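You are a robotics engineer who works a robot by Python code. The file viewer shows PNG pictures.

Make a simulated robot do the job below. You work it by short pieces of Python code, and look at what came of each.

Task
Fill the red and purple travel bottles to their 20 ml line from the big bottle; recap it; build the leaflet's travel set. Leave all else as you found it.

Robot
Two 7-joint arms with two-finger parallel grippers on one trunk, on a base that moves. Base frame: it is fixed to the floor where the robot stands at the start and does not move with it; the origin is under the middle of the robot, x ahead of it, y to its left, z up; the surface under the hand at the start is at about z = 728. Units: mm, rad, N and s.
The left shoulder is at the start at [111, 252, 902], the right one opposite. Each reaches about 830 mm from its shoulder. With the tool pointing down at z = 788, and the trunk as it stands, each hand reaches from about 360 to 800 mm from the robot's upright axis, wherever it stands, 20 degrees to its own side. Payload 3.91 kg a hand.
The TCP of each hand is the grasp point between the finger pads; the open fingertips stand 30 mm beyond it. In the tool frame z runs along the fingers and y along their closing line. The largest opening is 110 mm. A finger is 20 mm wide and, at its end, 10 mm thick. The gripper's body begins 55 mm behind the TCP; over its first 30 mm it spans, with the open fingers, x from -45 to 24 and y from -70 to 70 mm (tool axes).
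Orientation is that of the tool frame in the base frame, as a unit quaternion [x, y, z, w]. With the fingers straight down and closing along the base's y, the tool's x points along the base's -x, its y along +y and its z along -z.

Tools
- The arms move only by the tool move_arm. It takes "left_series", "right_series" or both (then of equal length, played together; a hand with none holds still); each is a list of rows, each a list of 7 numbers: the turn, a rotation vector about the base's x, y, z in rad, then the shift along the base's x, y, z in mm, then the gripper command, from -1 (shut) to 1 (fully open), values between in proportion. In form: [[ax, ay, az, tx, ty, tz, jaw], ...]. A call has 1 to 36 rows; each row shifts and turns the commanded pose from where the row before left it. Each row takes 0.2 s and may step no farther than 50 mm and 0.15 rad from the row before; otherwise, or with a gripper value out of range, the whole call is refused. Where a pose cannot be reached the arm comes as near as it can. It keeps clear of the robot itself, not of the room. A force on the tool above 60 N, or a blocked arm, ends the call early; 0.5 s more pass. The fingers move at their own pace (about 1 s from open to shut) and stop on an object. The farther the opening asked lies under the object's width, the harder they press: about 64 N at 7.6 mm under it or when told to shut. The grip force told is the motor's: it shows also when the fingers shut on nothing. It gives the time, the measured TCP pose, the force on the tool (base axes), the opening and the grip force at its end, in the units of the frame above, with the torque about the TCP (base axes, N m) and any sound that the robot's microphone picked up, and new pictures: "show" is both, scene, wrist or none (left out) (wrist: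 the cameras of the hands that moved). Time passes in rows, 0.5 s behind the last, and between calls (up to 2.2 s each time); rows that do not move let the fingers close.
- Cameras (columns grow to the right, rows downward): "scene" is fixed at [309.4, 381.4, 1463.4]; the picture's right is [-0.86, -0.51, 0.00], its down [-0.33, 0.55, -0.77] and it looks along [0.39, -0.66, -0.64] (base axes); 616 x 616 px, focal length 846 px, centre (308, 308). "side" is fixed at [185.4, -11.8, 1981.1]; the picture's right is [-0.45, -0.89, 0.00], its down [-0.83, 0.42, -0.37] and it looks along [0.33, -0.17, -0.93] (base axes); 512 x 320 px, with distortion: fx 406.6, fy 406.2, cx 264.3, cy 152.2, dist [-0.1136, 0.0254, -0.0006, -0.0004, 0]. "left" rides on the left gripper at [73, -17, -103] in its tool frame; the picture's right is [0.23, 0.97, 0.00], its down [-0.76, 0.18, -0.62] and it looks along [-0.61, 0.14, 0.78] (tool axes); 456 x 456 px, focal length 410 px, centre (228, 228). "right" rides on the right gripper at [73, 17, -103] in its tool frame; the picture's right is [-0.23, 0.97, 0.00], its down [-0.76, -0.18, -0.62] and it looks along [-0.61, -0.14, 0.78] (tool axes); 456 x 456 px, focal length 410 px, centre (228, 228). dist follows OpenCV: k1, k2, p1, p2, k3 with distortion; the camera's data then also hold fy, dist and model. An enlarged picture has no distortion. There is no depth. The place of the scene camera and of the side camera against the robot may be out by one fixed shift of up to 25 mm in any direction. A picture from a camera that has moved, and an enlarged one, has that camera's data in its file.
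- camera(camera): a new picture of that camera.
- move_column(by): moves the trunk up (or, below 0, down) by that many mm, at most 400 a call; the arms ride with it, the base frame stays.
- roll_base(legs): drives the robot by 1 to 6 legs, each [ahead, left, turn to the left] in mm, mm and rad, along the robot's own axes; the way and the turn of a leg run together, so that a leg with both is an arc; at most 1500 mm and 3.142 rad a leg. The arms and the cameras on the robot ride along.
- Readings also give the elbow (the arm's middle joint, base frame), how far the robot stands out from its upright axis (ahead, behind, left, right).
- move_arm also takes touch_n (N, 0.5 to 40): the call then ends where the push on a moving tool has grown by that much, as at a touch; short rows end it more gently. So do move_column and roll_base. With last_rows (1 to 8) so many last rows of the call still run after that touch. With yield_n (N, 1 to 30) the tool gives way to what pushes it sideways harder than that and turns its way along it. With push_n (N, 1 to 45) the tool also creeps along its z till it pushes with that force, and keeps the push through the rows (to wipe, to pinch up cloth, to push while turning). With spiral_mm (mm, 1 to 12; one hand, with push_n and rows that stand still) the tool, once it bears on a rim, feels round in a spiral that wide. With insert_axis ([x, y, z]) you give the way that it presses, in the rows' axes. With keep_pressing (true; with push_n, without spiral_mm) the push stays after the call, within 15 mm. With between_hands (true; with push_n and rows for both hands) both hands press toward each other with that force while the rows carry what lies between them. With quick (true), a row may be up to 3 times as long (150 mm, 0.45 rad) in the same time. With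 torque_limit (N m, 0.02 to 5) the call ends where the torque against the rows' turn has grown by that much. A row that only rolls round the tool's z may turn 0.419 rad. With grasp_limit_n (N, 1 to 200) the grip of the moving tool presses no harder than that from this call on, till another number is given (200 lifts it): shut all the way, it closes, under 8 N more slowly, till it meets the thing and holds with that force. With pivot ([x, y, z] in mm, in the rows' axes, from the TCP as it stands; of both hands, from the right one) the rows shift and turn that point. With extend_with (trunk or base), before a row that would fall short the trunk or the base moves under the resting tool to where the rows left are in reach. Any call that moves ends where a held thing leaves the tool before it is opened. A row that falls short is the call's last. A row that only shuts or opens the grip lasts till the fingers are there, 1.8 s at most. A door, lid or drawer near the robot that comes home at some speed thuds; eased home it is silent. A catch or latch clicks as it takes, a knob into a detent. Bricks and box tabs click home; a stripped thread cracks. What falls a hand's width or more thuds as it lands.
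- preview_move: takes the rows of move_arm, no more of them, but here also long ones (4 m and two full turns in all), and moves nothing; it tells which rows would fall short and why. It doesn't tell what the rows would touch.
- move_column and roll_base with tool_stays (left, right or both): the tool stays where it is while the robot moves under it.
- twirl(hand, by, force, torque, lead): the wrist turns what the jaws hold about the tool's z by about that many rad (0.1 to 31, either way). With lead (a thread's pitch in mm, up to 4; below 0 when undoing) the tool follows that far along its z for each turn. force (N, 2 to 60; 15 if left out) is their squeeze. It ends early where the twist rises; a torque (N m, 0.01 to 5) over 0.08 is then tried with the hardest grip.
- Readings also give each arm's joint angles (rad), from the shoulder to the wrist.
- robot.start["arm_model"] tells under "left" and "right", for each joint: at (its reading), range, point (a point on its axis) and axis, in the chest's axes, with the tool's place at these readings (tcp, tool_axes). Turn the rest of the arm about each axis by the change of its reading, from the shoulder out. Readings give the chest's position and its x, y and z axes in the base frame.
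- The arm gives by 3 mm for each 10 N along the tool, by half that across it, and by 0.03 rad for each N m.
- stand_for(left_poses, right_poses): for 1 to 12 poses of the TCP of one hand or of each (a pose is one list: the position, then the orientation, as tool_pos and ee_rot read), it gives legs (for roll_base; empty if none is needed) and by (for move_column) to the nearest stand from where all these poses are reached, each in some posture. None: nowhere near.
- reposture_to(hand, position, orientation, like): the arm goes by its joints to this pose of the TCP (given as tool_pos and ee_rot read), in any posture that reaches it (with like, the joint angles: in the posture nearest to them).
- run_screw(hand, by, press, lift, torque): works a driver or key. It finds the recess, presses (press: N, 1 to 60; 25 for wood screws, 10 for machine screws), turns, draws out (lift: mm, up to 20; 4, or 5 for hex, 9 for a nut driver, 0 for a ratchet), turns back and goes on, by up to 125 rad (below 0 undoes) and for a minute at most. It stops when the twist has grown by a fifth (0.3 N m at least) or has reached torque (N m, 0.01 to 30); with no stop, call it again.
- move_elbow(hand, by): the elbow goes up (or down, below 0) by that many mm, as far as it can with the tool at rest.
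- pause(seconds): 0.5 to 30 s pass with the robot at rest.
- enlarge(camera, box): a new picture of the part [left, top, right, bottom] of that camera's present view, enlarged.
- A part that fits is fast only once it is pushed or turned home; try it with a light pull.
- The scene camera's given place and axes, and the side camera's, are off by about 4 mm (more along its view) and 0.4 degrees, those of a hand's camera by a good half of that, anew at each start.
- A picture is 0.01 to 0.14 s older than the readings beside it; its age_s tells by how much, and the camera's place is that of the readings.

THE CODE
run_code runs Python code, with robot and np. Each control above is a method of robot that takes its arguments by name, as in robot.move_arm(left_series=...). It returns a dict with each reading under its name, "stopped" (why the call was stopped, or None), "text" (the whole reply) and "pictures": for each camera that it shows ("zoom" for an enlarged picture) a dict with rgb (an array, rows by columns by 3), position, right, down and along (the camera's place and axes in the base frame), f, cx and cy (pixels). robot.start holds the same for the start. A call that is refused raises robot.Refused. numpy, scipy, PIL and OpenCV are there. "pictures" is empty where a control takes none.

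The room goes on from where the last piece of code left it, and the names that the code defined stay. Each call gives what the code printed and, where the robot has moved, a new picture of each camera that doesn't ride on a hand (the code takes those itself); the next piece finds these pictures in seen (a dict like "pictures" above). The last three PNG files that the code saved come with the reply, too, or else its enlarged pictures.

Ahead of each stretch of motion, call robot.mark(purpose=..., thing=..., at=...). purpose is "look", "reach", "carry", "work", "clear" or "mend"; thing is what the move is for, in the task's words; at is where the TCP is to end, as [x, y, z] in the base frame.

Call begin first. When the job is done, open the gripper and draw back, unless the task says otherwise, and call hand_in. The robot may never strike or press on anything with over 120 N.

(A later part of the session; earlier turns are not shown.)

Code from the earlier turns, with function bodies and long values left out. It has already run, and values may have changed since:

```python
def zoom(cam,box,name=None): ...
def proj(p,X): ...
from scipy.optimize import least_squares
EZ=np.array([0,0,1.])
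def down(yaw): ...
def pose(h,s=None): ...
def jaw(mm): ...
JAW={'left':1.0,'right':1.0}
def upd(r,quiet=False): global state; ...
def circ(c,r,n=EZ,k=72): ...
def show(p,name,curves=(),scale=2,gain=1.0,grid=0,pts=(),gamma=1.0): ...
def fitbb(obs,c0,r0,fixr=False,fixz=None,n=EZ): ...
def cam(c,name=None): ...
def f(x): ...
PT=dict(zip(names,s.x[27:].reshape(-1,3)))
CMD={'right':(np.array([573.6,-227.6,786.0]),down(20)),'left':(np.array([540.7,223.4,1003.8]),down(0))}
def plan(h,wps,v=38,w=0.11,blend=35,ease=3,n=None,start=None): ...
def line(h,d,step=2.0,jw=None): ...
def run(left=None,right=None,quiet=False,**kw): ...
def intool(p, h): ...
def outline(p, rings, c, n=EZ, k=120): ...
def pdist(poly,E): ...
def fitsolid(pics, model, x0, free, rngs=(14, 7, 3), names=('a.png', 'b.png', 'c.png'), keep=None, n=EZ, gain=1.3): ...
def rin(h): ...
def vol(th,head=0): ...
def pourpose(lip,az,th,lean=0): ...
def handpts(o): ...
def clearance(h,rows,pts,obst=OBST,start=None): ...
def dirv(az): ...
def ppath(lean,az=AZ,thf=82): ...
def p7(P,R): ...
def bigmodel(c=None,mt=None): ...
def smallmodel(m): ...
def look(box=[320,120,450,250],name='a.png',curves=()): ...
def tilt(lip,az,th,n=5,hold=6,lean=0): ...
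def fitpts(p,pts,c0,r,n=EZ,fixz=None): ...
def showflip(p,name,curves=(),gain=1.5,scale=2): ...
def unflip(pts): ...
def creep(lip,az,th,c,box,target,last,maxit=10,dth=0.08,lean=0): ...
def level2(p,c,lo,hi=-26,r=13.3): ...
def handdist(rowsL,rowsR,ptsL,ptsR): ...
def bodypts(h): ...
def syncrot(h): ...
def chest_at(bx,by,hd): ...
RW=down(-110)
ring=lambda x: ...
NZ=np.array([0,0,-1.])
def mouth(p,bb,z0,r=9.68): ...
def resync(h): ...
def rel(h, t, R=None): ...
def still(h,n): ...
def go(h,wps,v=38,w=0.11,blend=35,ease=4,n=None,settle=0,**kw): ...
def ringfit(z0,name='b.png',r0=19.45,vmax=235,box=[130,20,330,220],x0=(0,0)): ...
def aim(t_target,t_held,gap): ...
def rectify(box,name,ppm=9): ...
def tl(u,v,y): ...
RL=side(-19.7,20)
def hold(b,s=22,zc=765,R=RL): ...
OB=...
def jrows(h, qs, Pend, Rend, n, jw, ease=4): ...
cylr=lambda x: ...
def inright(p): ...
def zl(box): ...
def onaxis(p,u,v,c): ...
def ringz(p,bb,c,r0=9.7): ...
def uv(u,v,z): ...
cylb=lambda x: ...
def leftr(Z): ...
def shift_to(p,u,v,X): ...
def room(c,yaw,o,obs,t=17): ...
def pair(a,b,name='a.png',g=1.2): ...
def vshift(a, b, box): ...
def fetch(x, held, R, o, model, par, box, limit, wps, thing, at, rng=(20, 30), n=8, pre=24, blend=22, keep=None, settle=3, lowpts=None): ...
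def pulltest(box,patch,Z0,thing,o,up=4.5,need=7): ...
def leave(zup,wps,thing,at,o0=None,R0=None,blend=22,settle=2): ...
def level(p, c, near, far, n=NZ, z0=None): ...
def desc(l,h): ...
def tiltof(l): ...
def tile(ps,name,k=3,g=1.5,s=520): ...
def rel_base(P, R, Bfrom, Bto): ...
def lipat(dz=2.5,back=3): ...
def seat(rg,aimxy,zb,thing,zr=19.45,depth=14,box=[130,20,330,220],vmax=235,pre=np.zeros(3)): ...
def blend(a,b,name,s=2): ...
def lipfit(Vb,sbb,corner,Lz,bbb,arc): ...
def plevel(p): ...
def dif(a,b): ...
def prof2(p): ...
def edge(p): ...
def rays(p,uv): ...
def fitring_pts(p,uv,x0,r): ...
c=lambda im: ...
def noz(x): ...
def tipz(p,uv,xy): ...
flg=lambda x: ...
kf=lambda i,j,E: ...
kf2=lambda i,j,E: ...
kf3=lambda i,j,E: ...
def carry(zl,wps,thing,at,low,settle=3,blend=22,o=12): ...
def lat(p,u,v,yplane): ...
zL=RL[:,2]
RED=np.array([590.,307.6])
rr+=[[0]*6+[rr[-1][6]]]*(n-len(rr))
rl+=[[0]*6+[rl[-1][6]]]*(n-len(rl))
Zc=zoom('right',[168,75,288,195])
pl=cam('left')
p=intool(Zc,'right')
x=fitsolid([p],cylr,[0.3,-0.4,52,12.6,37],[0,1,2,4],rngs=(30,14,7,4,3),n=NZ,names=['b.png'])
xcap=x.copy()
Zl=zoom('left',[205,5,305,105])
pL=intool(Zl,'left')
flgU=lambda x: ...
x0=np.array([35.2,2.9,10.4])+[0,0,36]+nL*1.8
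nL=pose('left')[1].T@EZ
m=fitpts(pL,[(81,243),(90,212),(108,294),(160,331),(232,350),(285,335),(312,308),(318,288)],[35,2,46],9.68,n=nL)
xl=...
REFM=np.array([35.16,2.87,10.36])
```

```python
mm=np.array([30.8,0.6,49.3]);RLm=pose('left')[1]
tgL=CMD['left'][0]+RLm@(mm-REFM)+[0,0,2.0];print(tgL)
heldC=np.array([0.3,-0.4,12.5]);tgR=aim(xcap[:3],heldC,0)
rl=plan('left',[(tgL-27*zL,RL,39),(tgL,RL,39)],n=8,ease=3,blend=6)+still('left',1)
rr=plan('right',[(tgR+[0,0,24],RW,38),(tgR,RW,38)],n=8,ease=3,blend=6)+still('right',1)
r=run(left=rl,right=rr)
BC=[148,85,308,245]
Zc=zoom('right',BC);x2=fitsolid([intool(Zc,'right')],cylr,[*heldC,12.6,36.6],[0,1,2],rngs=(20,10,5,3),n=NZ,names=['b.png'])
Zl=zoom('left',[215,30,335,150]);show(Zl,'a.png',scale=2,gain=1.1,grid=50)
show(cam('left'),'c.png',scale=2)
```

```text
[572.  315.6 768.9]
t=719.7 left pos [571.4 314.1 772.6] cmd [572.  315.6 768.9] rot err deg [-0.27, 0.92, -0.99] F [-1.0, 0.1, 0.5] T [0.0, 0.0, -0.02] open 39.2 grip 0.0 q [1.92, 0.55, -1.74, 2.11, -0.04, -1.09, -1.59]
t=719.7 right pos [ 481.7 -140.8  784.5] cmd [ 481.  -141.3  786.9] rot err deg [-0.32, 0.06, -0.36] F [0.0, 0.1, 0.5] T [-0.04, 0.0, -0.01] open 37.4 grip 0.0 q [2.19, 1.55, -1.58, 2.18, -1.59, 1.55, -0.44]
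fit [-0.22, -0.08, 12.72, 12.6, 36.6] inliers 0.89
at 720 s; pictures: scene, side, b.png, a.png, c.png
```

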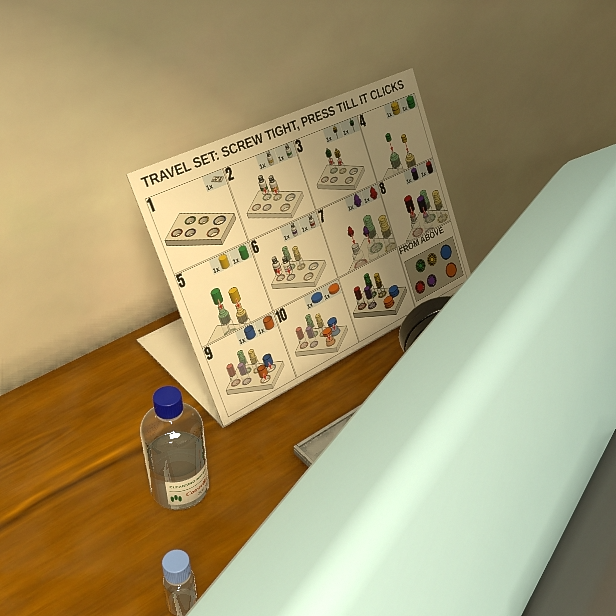

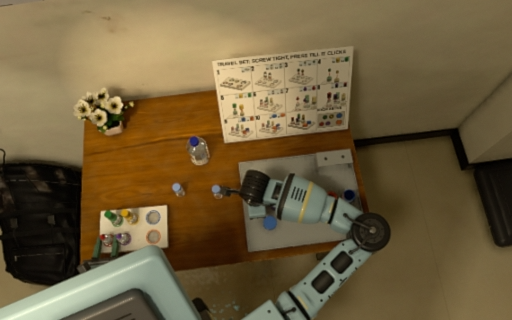

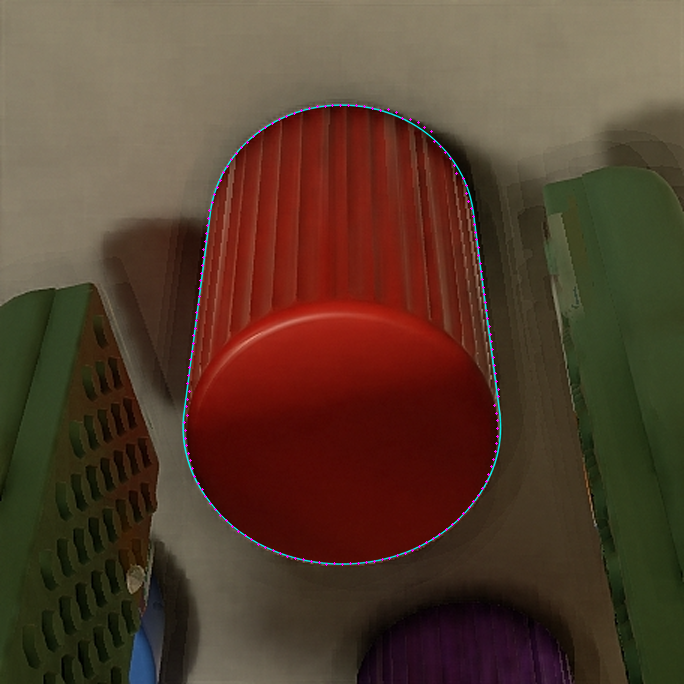

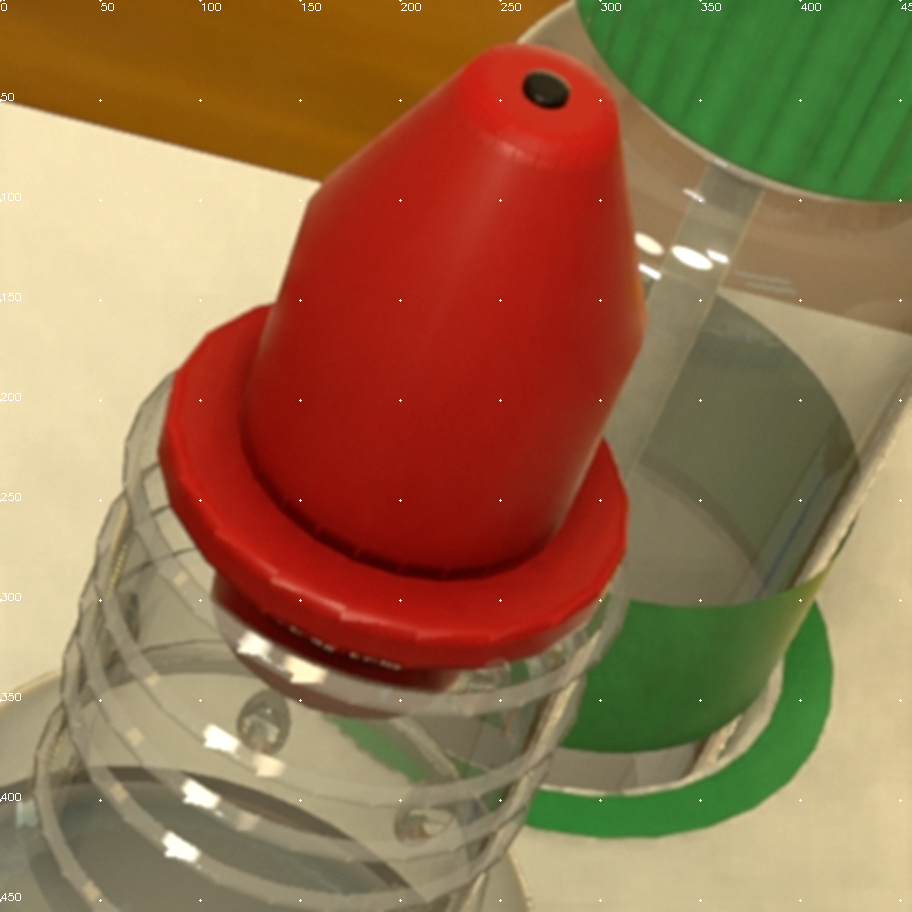

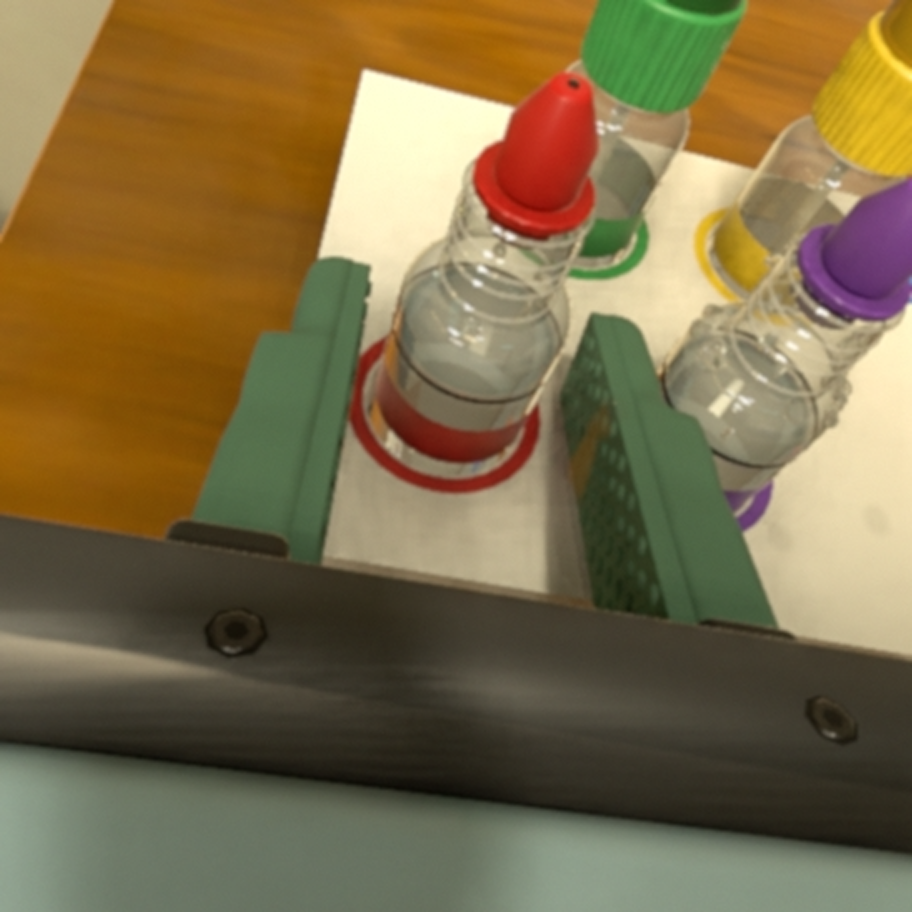

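```python
d=pose('right')[1]@((x2[:3]-heldC)*[.7,.7,.8])
r=run(left=[[0]*6+[jaw(35)],[0]*6+[-1]],right=[[0,0,0]+[float(v) for v in d]+[jaw(34)],[0]*6+[-1]],grasp_limit_n=55)
assert 26<r['left_opening']<30 and 22<r['right_opening']<26
LREF=cam('left')
lowC=np.vstack([circ((0,0,51),12.6,EZ,12)])
r=carry(825,[([520,-60,872],RW,None),([556,200,886],RW,None),([591.4,307.8,886],RW,None),([591.4,307.8,876],RW,None)],'red cap',[591.4,307.8,845],lowC,o=25)
Zh=zoom('right',[148,45,308,205]);pl=cam('left');pair(Zh,pl,'a.png',1.3)
```

```text
t=721.0 left pos [571.5 314.5 772.7] cmd [572.  315.6 768.9] rot err deg [-0.29, 0.76, -1.0] F [0.0, -0.4, -0.5] T [0.03, -0.02, 0.03] open 27.1 grip 48.9 q [1.92, 0.55, -1.74, 2.11, -0.05, -1.09, -1.59]
t=721.0 right pos [ 481.8 -142.2  784.9] cmd [ 481.1 -141.7  786.7] rot err deg [-0.32, 0.06, -0.36] F [-0.4, -0.5, 0.4] T [-0.02, -0.01, 0.01] open 24.0 grip 51.0 q [2.19, 1.55, -1.58, 2.18, -1.59, 1.55, -0.44]
{'g': (29.4, 17), 'y': (29.9, 12), 'b1': (39.2, 5), 'b2': (80.6, 8), 'big': (129.4, 5), 'rcap': (-1.6, 1), 'pcap': (33.4, 0), 'bigcap': (126.2, 6), 'r': (7.0, 17), 'p': (17.0, 13), 'ojar': (190.2, 0), 'bjar': (242.3, 0), 'rack0': (188.4, 0), 'rack1': (205.7, 0), 'rack2': (223.4, 0), 'rack3': (241.5, 0), 'rack4': (259.9, 0), 'rack5': (278.5, 0)} zmin 739.8
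  ! right_mean force: [-0.07, 0.04, 0.09]
t=725.3 right pos [589.3 307.9 874.2] cmd [591.4 307.8 876. ] rot err deg [-0.32, 0.06, -0.36] F [0.9, 1.2, -0.7] T [0.0, 0.0, -0.01] open 23.9 grip 50.5 q [2.36, 0.14, -1.54, 1.31, -1.44, 1.66, 0.1]
at 725 s; pictures: scene, side, a.png
```

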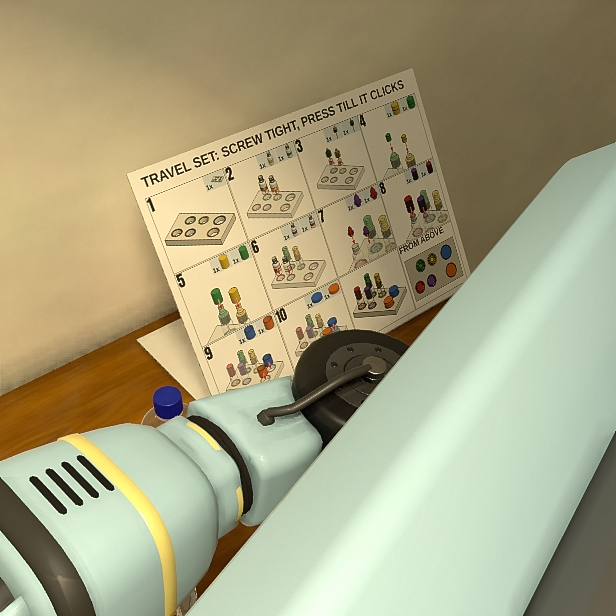

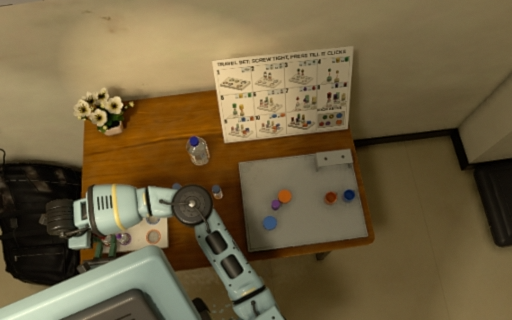

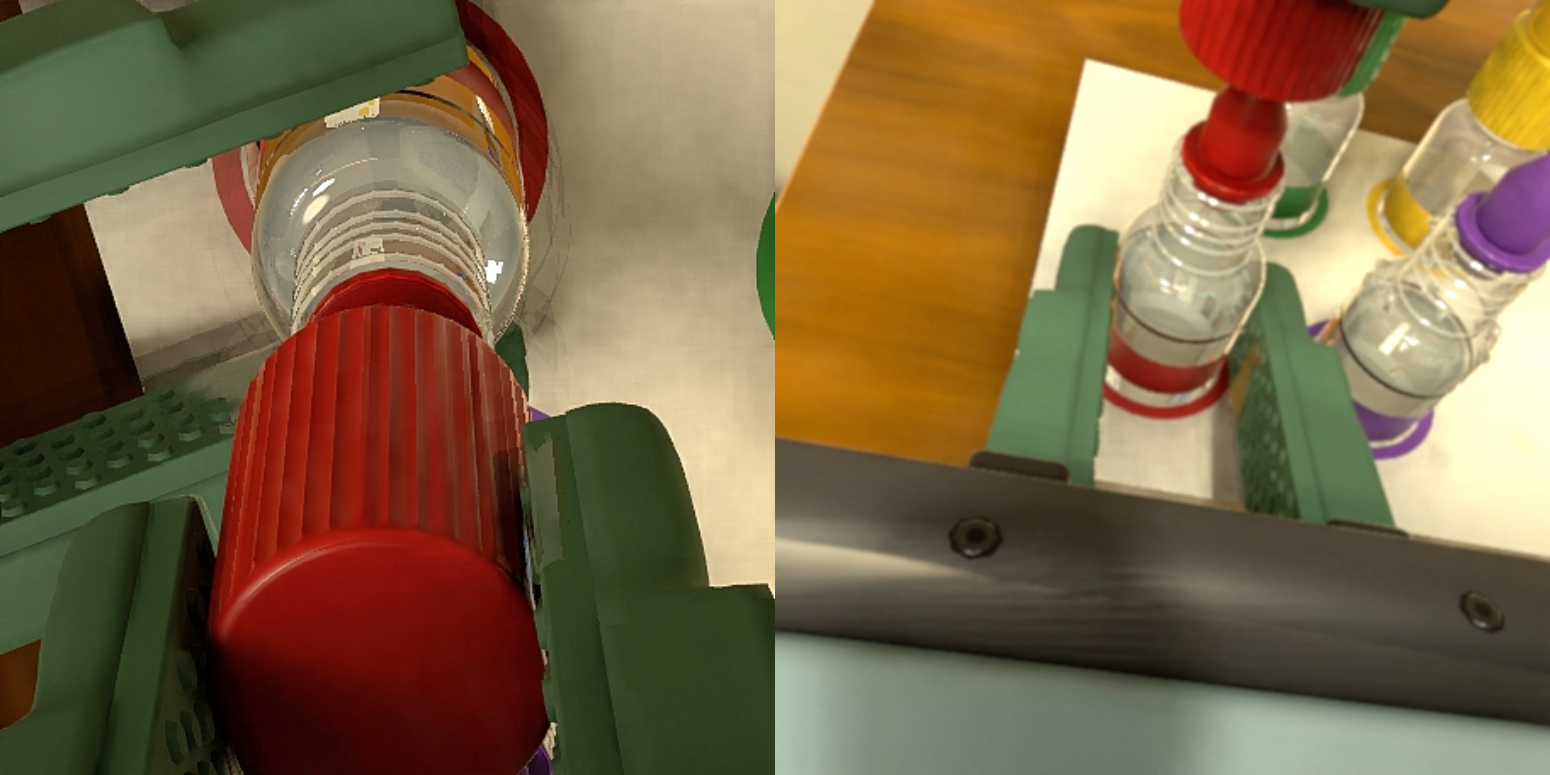

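```python
def capfit():
    Zc=zoom('right',BC)
    return fitsolid([intool(Zc,'right')],cylr,[*heldC,12.6,36.6],[0,1,2],rngs=(10,5,3),keep=lambda i,j,E:(E[:,1]<160)|(E[:,1]>345)|((E[:,0]<228)&(E[:,1]<260)),n=NZ,names=['a.png'])
xc=capfit()
Zm=zoom('right',[188,60,268,140]);pm=intool(Zm,'right')
xf=fitsolid([pm],flg,[0.3,0,70,8.72],[0,1,2],rngs=(14,8,4,3),keep=lambda i,j,E:E[:,1]<E[:,1].min()+55,n=NZ,names=['b.png'])
Zl=zoom('left',[220,0,370,150]);show(Zl,'c.png',scale=2,gain=1.1,grid=50)
```

```text
fit [0.58, -0.18, 12.31, 12.6, 36.6] inliers 0.94
fit [5.42, 1.65, 55.66, 8.72] inliers 1.0
at 725 s; pictures: a.png, b.png, c.png
```

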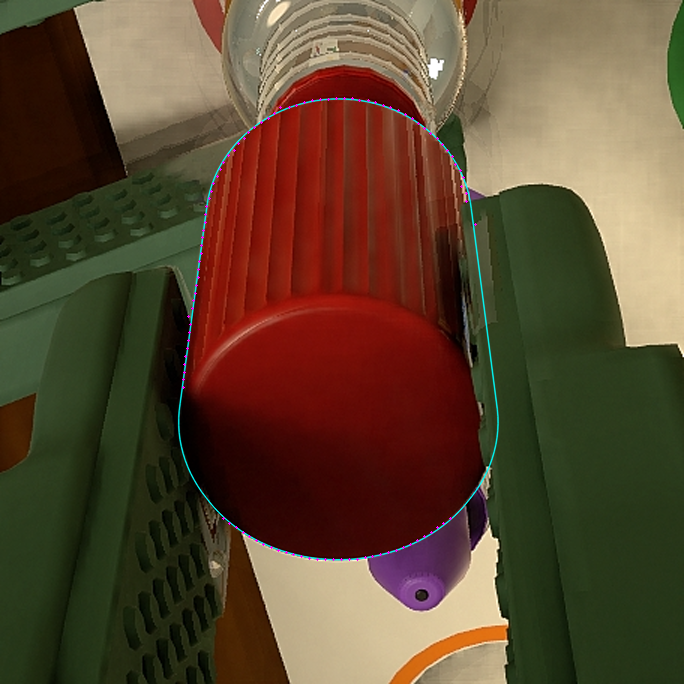

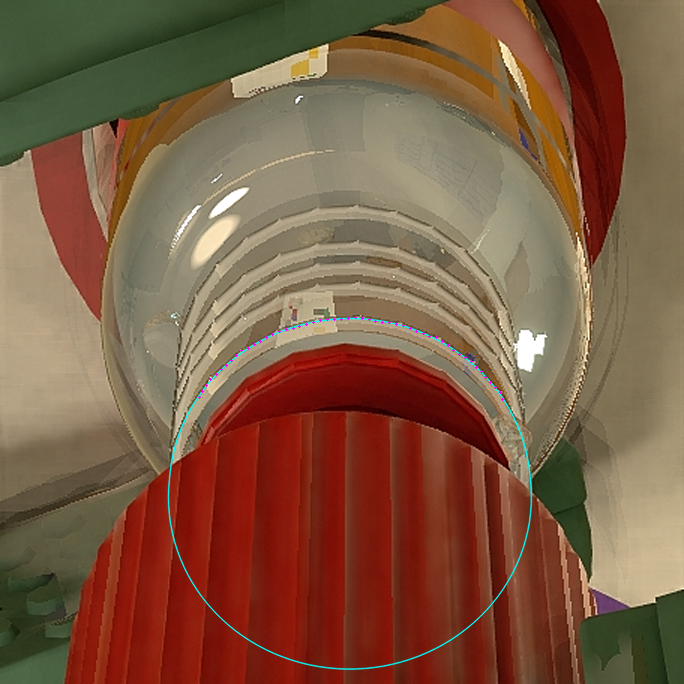

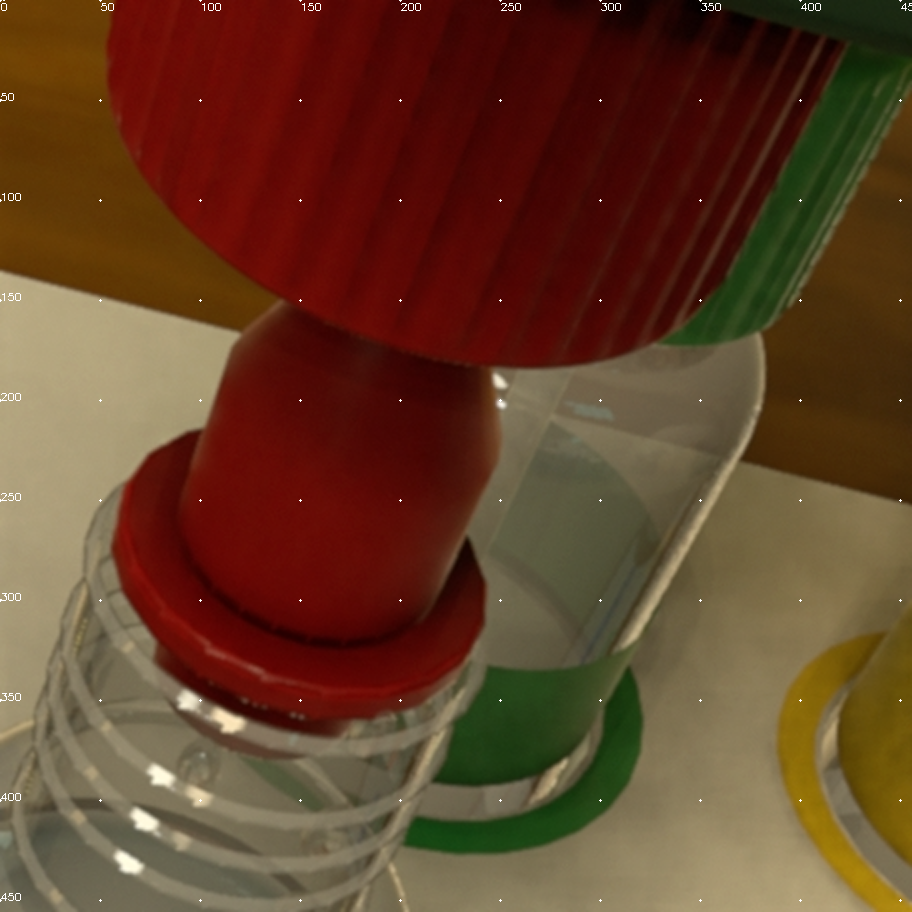

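```python
xm=fitsolid([pm],ring,[-1,0,73,9.68],[0,1,2],rngs=(8,4,3),keep=lambda i,j,E:E[:,1]<E[:,1].min()+75,n=NZ,names=['b.png'])
pl_=leftr(Zl)
cb=fitpts(pl_,[(53,30),(60,62),(82,97),(115,128),(160,159),(205,177),(255,184),(300,181),(335,169),(358,147)],[0,0,50],12.6,n=NZ);print('cap bottom',cb)
mo=fitpts(pl_,[(42,282),(48,258),(62,322),(105,360),(165,378),(210,371),(238,347),(243,328)],[0,0,73],9.68,n=NZ);print('mouth',mo)
def toy(c,p,y):
    o=np.array(p['position']);d=c-o;return o+d*(y-o[1])/d[1]
print(np.round(toy(cb[0],pl_,0),2),np.round(toy(mo[0],pl_,xm[1]-xc[1]),2))
```

```text
fit [2.02, 0.69, 63.51, 9.68] inliers 0.73
cap bottom (array([ 16.5, -79.3,   2.6]), [0.0, 0.0, 0.0, 0.0, 0.0, 0.0, 0.0, 0.0, 0.0, 0.0, 0.0])
mouth (array([-2.4,  0. , 79.2]), [0.14, 0.05, -0.28, -0.01, 0.13, 0.08, -0.0, -0.12, 0.0])
[0.7 0.  2.6] [-2.6  0.9 79.9]
at 725 s; pictures: b.png
```

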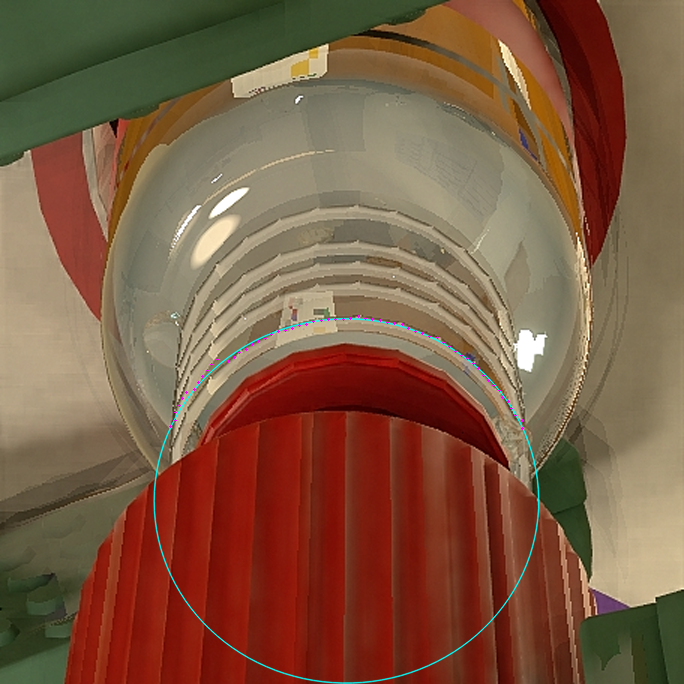

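```python
def fitring2(p,pts,c0,r,n=NZ,free=(0,1,2)):
    pts=np.array(pts,float);c0=np.array(c0,float);free=list(free)
    def f(y):
        c=c0.copy();c[free]=y
        return pdist(proj(p,circ(c,r,n,200))[:-1],pts)
    s=least_squares(f,c0[free]);c=c0.copy();c[free]=s.x;return c,round(float(np.abs(s.fun).max()),1)
cb=fitring2(pl_,[(53,30),(60,62),(82,97),(115,128),(160,159),(205,177),(255,184),(300,181),(335,169),(358,147)],[-1,0,57],12.6);print('cap bottom',cb)
mo=fitring2(pl_,[(42,282),(48,258),(62,322),(105,360),(165,378),(210,371),(238,347),(243,328)],[-2,0,79],9.68);print('mouth',mo)
print(np.round(toy(cb[0],pl_,0),2),np.round(toy(mo[0],pl_,0.25),2))
xm=fitsolid([pm],ring,[-1.5,0.07,72,9.68],[0,1,2],rngs=(3,2),keep=lambda i,j,E:E[:,1]<E[:,1].min()+60,n=NZ,names=['b.png'])
```

```text
cap bottom (array([-114.2,  517.9,  398.8]), 196.9)
mouth (array([-108.1,  436.8,  466.5]), 134.3)
[-1.1  0.  62.1] [-3.1  0.2 83.2]
fit [-2.1, -0.08, 74.44, 9.68] inliers 1.0
at 725 s; pictures: b.png
```

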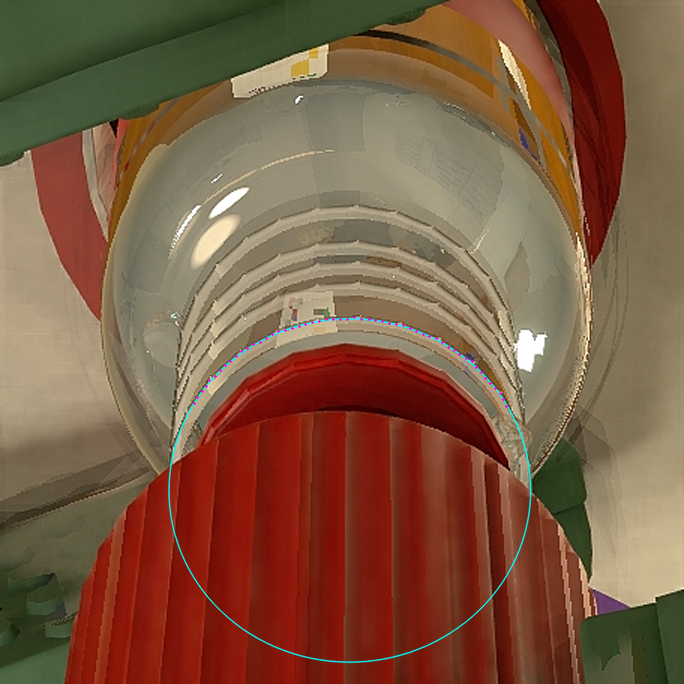

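```python
def fitring2(p,pts,c0,r,n=NZ,free=(0,1,2)):
    pts=np.array(pts,float);c0=np.array(c0,float);free=list(free)
    def f(y):
        c=c0.copy();c[free]=y
        return pdist(outline(p,[(0,r)],c,n),pts)
    s=least_squares(f,c0[free]);c=c0.copy();c[free]=s.x;return np.round(c,2),round(float(np.abs(s.fun).max()),1)
cb=fitring2(pl_,[(53,30),(60,62),(82,97),(115,128),(160,159),(205,177),(255,184),(300,181),(335,169),(358,147)],[-1,0,57],12.6);print('cap bottom',cb)
mo=fitring2(pl_,[(42,282),(48,258),(62,322),(105,360),(165,378),(210,371),(238,347),(243,328)],[-2,0,79],9.68);print('mouth',mo)
print(np.round(toy(cb[0],pl_,0),2),np.round(toy(mo[0],pl_,0.2),2))
```

```text
cap bottom (array([-0.9,  0.1, 56.8]), 2.5)
mouth (array([-2.4, -0. , 79.2]), 2.6)
[-0.9  0.  56.7] [-2.5  0.2 79.3]
at 725 s; pictures: none, as the robot has not moved
```

```python
tg=aim([-1.75*0.85,0.15,0],[0,0,0],-18.5)
r=go('right',[(tg+[0,0,12],RW,None),(tg,RW,None)],n=6,ease=2,blend=3,settle=1)
Zm=zoom('right',[188,75,268,155]);Zl=zoom('left',[205,30,345,170]);pair(Zm,Zl,'a.png',1.3)
```

```text
t=726.8 right pos [590.8 306.2 858.2] cmd [591.  306.4 857.5] rot err deg [-0.32, 0.06, -0.36] F [1.3, 0.1, 0.7] T [-0.02, 0.02, 0.04] open 23.9 grip 50.4 q [2.34, 0.14, -1.56, 1.32, -1.46, 1.64, 0.11]
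at 727 s; pictures: scene, side, a.png
```

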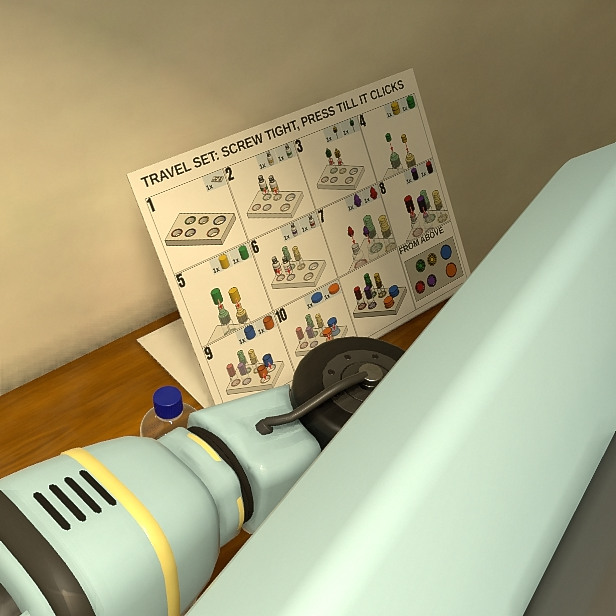

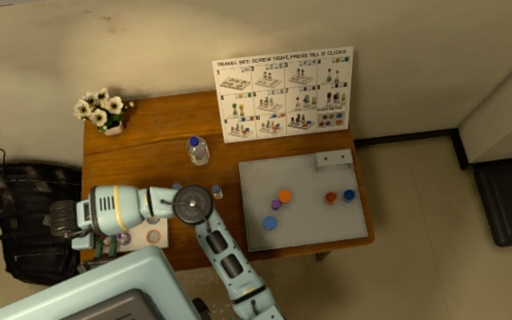

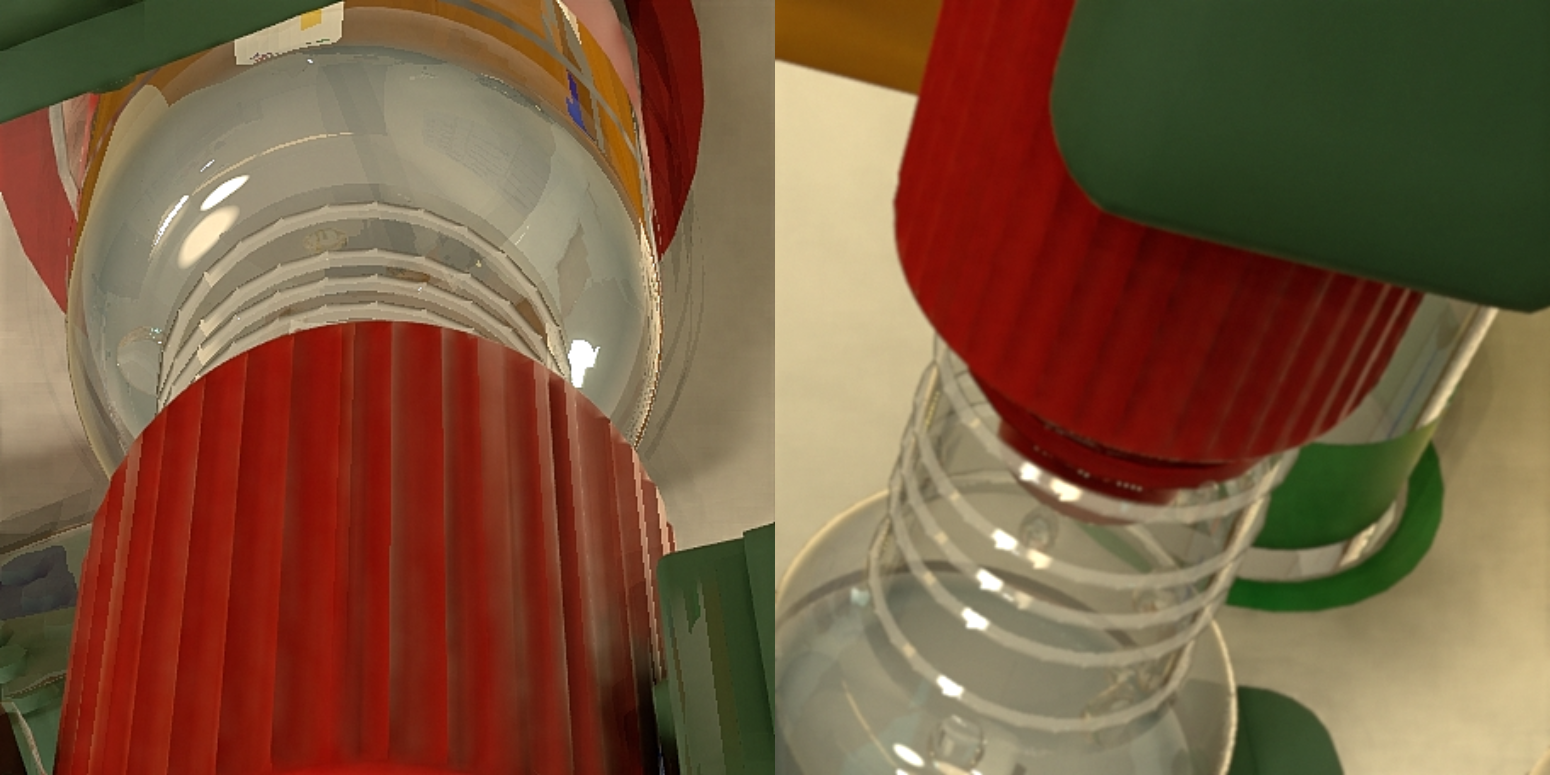

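```python
pl_=leftr(Zl);pm=intool(Zm,'right')
Q=lambda pts:[((u-775)/1.7,v/1.7) for u,v in pts]
cb=fitring2(pl_,Q([(894,215),(903,270),(935,330),(990,388),(1070,434),(1150,457),(1220,462),(1290,449),(1340,421),(1372,386)]),[-1,0,57],12.6);print('cap bottom',cb)
mo=fitring2(pl_,Q([(933,350),(941,390),(975,440),(1030,484),(1100,513),(1160,522),(1220,516),(1268,494),(1292,462)]),[-1,0,62],9.68);print('mouth',mo)
print(np.round(toy(cb[0],pl_,0),2),np.round(toy(mo[0],pl_,0),2))
# lowest neck ring in the right camera (about 13 mm under the mouth)
nb=fitring2(pm,np.array([(180,310),(205,270),(235,241),(275,217),(320,204),(372,201),(420,207),(465,227),(505,258),(535,295)])/1.7,[0,0,67],9.68,free=(0,1));print(nb)
nb=fitring2(pm,np.array([(180,310),(205,270),(235,241),(275,217),(320,204),(372,201),(420,207),(465,227),(505,258),(535,295)])/1.7,[0,0,69],9.68,free=(0,1));print(nb)
xc=capfit()
```

```text
cap bottom (array([-0.6,  2.4, 56.4]), 1.2)
mouth (array([-0.7, -0.9, 60.2]), 0.7)
[-0.1  0.  54.5] [-0.9  0.  60.9]
(array([ 1.6, -0.8, 67. ]), 3.5)
(array([ 0.9, -1. , 69. ]), 3.0)
fit [0.46, -0.24, 12.48, 12.6, 36.6] inliers 0.93
at 727 s; pictures: a.png
```

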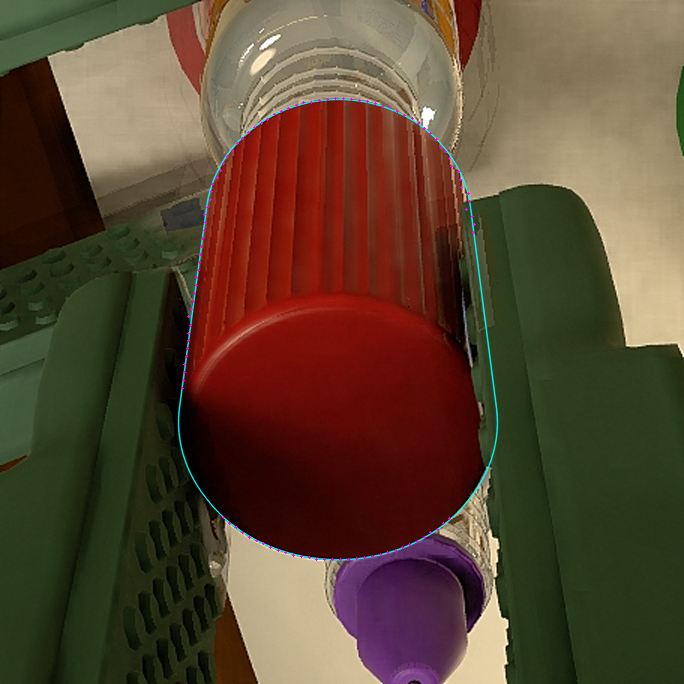

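```python
d=pose('right')[1]@np.array([-0.4,-0.6,0])
r=run(right=[[0,0,0,float(d[0]),float(d[1]),-1.5,-1]]+line('right',[0,0,-20],2.0),touch_n=4)
Zm=zoom('right',[178,70,278,170]);Zl=zoom('left',[195,40,345,190]);pair(Zm,Zl,'a.png',1.3)
```

```text
! stopped in row 11 (right hand): the force on the tool changed by as much as was asked; the commanded pose now lies on the row's line, as far along as the tool got
t=729.4 right pos [589.3 305.6 841.4] cmd [590.3 306.2 841.4] rot err deg [-0.16, 0.03, -0.36] F [0.7, 1.7, 0.6] T [0.05, 0.02, 0.02] open 23.9 grip 50.6 q [2.31, 0.15, -1.57, 1.34, -1.48, 1.61, 0.11]
at 729 s; pictures: scene, side, a.png
```

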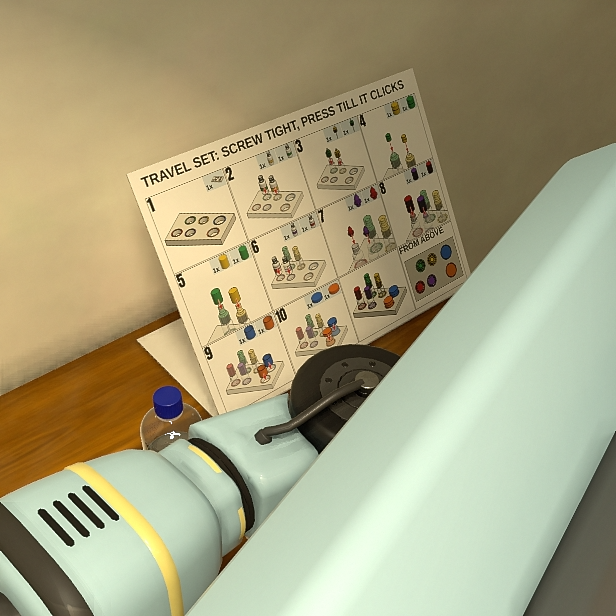

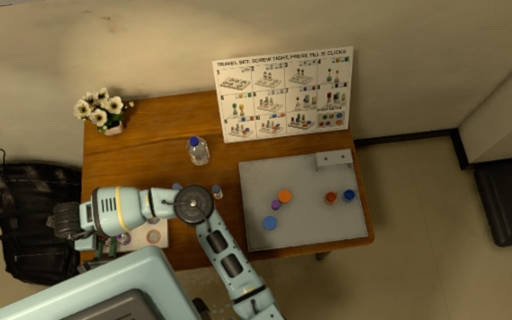

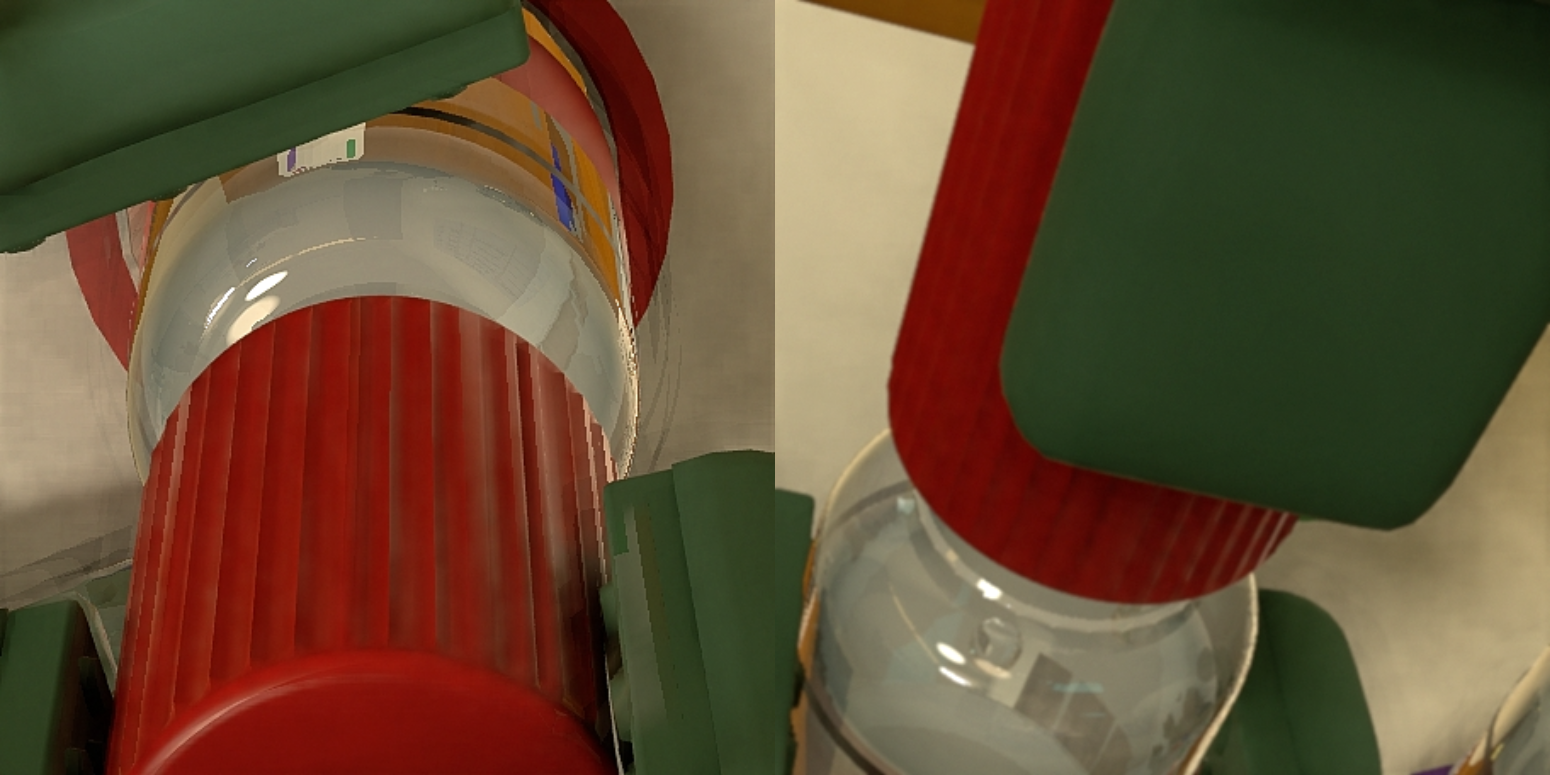

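```python
robot.mark(purpose='work',thing='red cap',at=[590.3,306.2,837.5])
Lb=cam('left')
r=robot.twirl(hand='right',by=20,force=25,torque=0.4,lead=3);upd(r)
resync('right');JAW['right']=jaw(r['right_opening'])
Zl=zoom('left',[195,40,345,190]);La=cam('left');pair(Lb,La,'a.png',1.2);pair(Zl,cam('right'),'b.png',1.3)
print(np.degrees(np.arctan2(-CMD['right'][1][1,0],-CMD['right'][1][0,0])))
```

```text
clock: 764.8
left_tool_pos: [571.5, 314.5, 772.8]
left_ee_rot: [0.809, -0.144, 0.56, 0.105]
left_ft_force: [-0.2, -0.2, 0.1]
left_mean force: [-0.07, -0.09, -0.11]
left_ft_torque: [0.0, -0.01, 0.03]
left_opening: 27.1
left_grasp_force: 49.3
left_joint angles: [1.93, 0.546, -1.754, 2.112, -0.049, -1.091, -1.576]
right_tool_pos: [591.4, 307.4, 838.0]
right_ee_rot: [0.981, 0.193, 0.002, 0.001]
right_ft_force: [0.0, 0.5, -0.3]
right_mean force: [-0.11, 0.35, 0.13]
right_ft_torque: [-0.01, 0.01, 0.0]
right_opening: 38.3
right_grasp_force: 0.1
right_joint angles: [2.238, 0.145, -1.475, 1.339, -1.573, 1.677, 0.944]
fingers rolled: 8.046
strokes: 5
stopped: the twist at the wrist rose to the torque asked for
-157.73950051368826
at 765 s; pictures: scene, side, a.png, b.png
```

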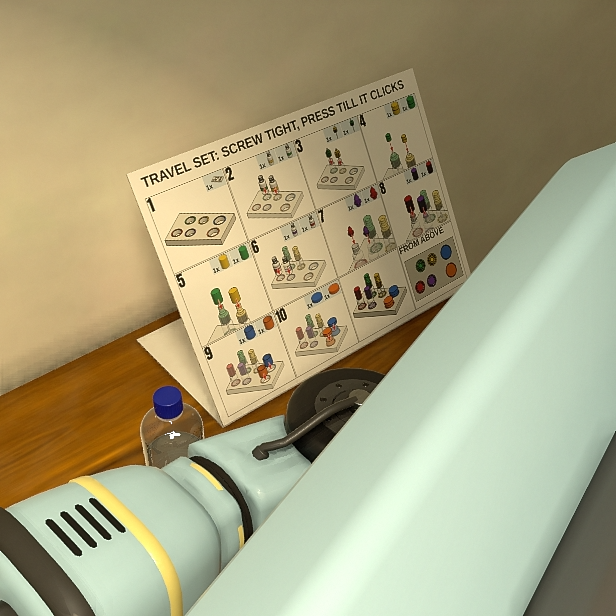

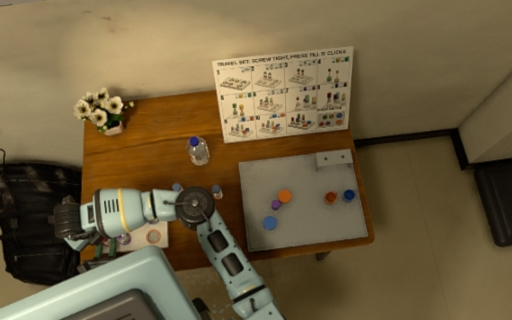

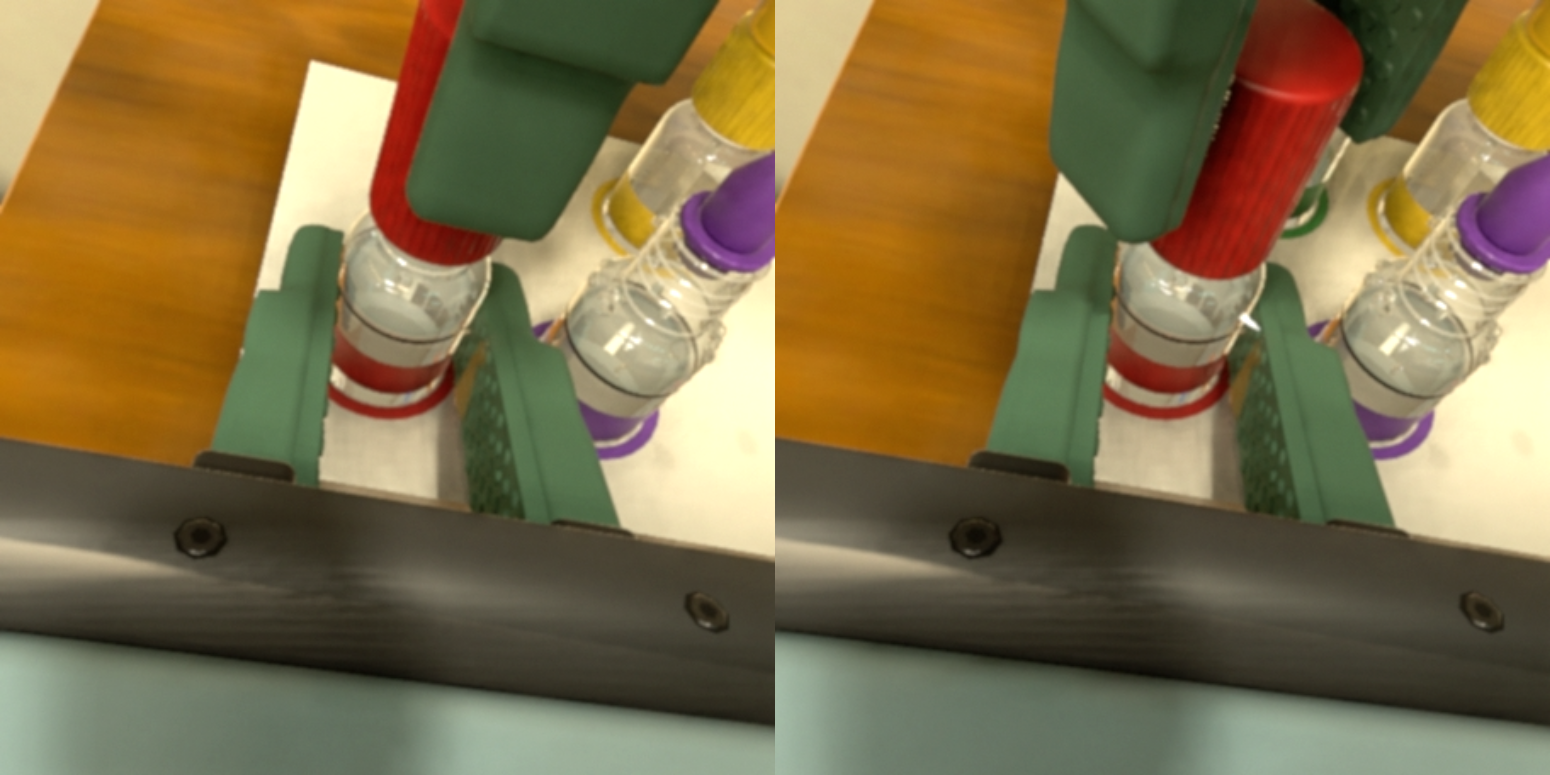

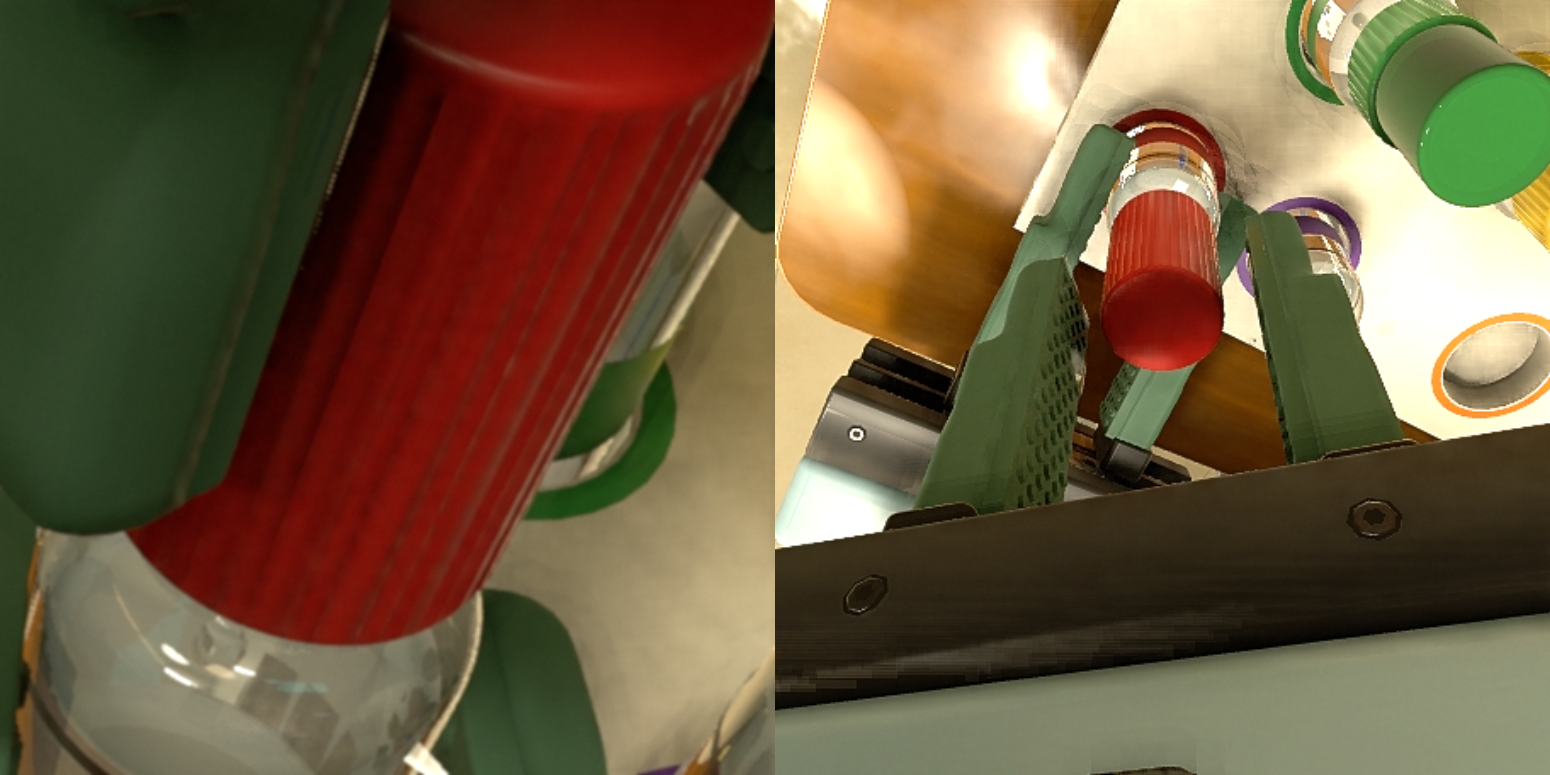

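```python
OB['r']=(np.array([591.,307.,825.]),13);OB.pop('rcap',None)
HRED=CMD['left'][0].copy();HPUR=HRED+[-18.2,-45,0]
hv=np.r_[PT['pcap'][:2],823];P0_=CMD['right'][0]
rr=plan('right',[([P0_[0],P0_[1],872],CMD['right'][1],38),([560,195,878],down(-140),38),([470,-165,852],RW,38),(hv+[0,0,12],RW,38),(hv,RW,38)],v=42,blend=20,ease=4)
rl=[[0]*6+[jaw(39)]]*2+plan('left',[(HRED-42*zL,RL,39),(HPUR-44*zL,RL,39),(HPUR-35*zL,RL,39)],v=10,blend=9,ease=3)
n=max(len(rr),len(rl))+2
rr+=[[0]*6+[rr[-1][6]]]*(n-len(rr));rl+=[[0]*6+[rl[-1][6]]]*(n-len(rl));print(n)
clearance('right',rr,handpts(38),{k:OB[k] for k in('g','y','r','p','b1','b2','pcap')})
clearance('left',rl,handpts(39),{'r':(np.array([591.,307.,826.]),14.7),'p':OB['p']})
print(handdist(rl,rr,np.vstack([handpts(39),bodypts('left')]),np.vstack([handpts(38),bodypts('right')])))
pv=robot.preview_move(left_series=rl,right_series=rr)['text'];print(pv)
```

```text
20
{'g': (14.2, 0), 'y': (20.3, 4), 'r': (8.1, 0), 'p': (9.8, 0), 'b1': (48.9, 11), 'b2': (78.8, 8), 'pcap': (24.1, 17)} zmin 793.0
{'r': (3.2, 3), 'p': (0.2, 1)} zmin 745.5
[9, 18, 36, 36, 62, 90, 120, 149, 171, 197, 224, 254, 274, 300, 325, 341, 344, 343, 343, 343]
every row is in reach
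at 765 s; pictures: scene, side
```

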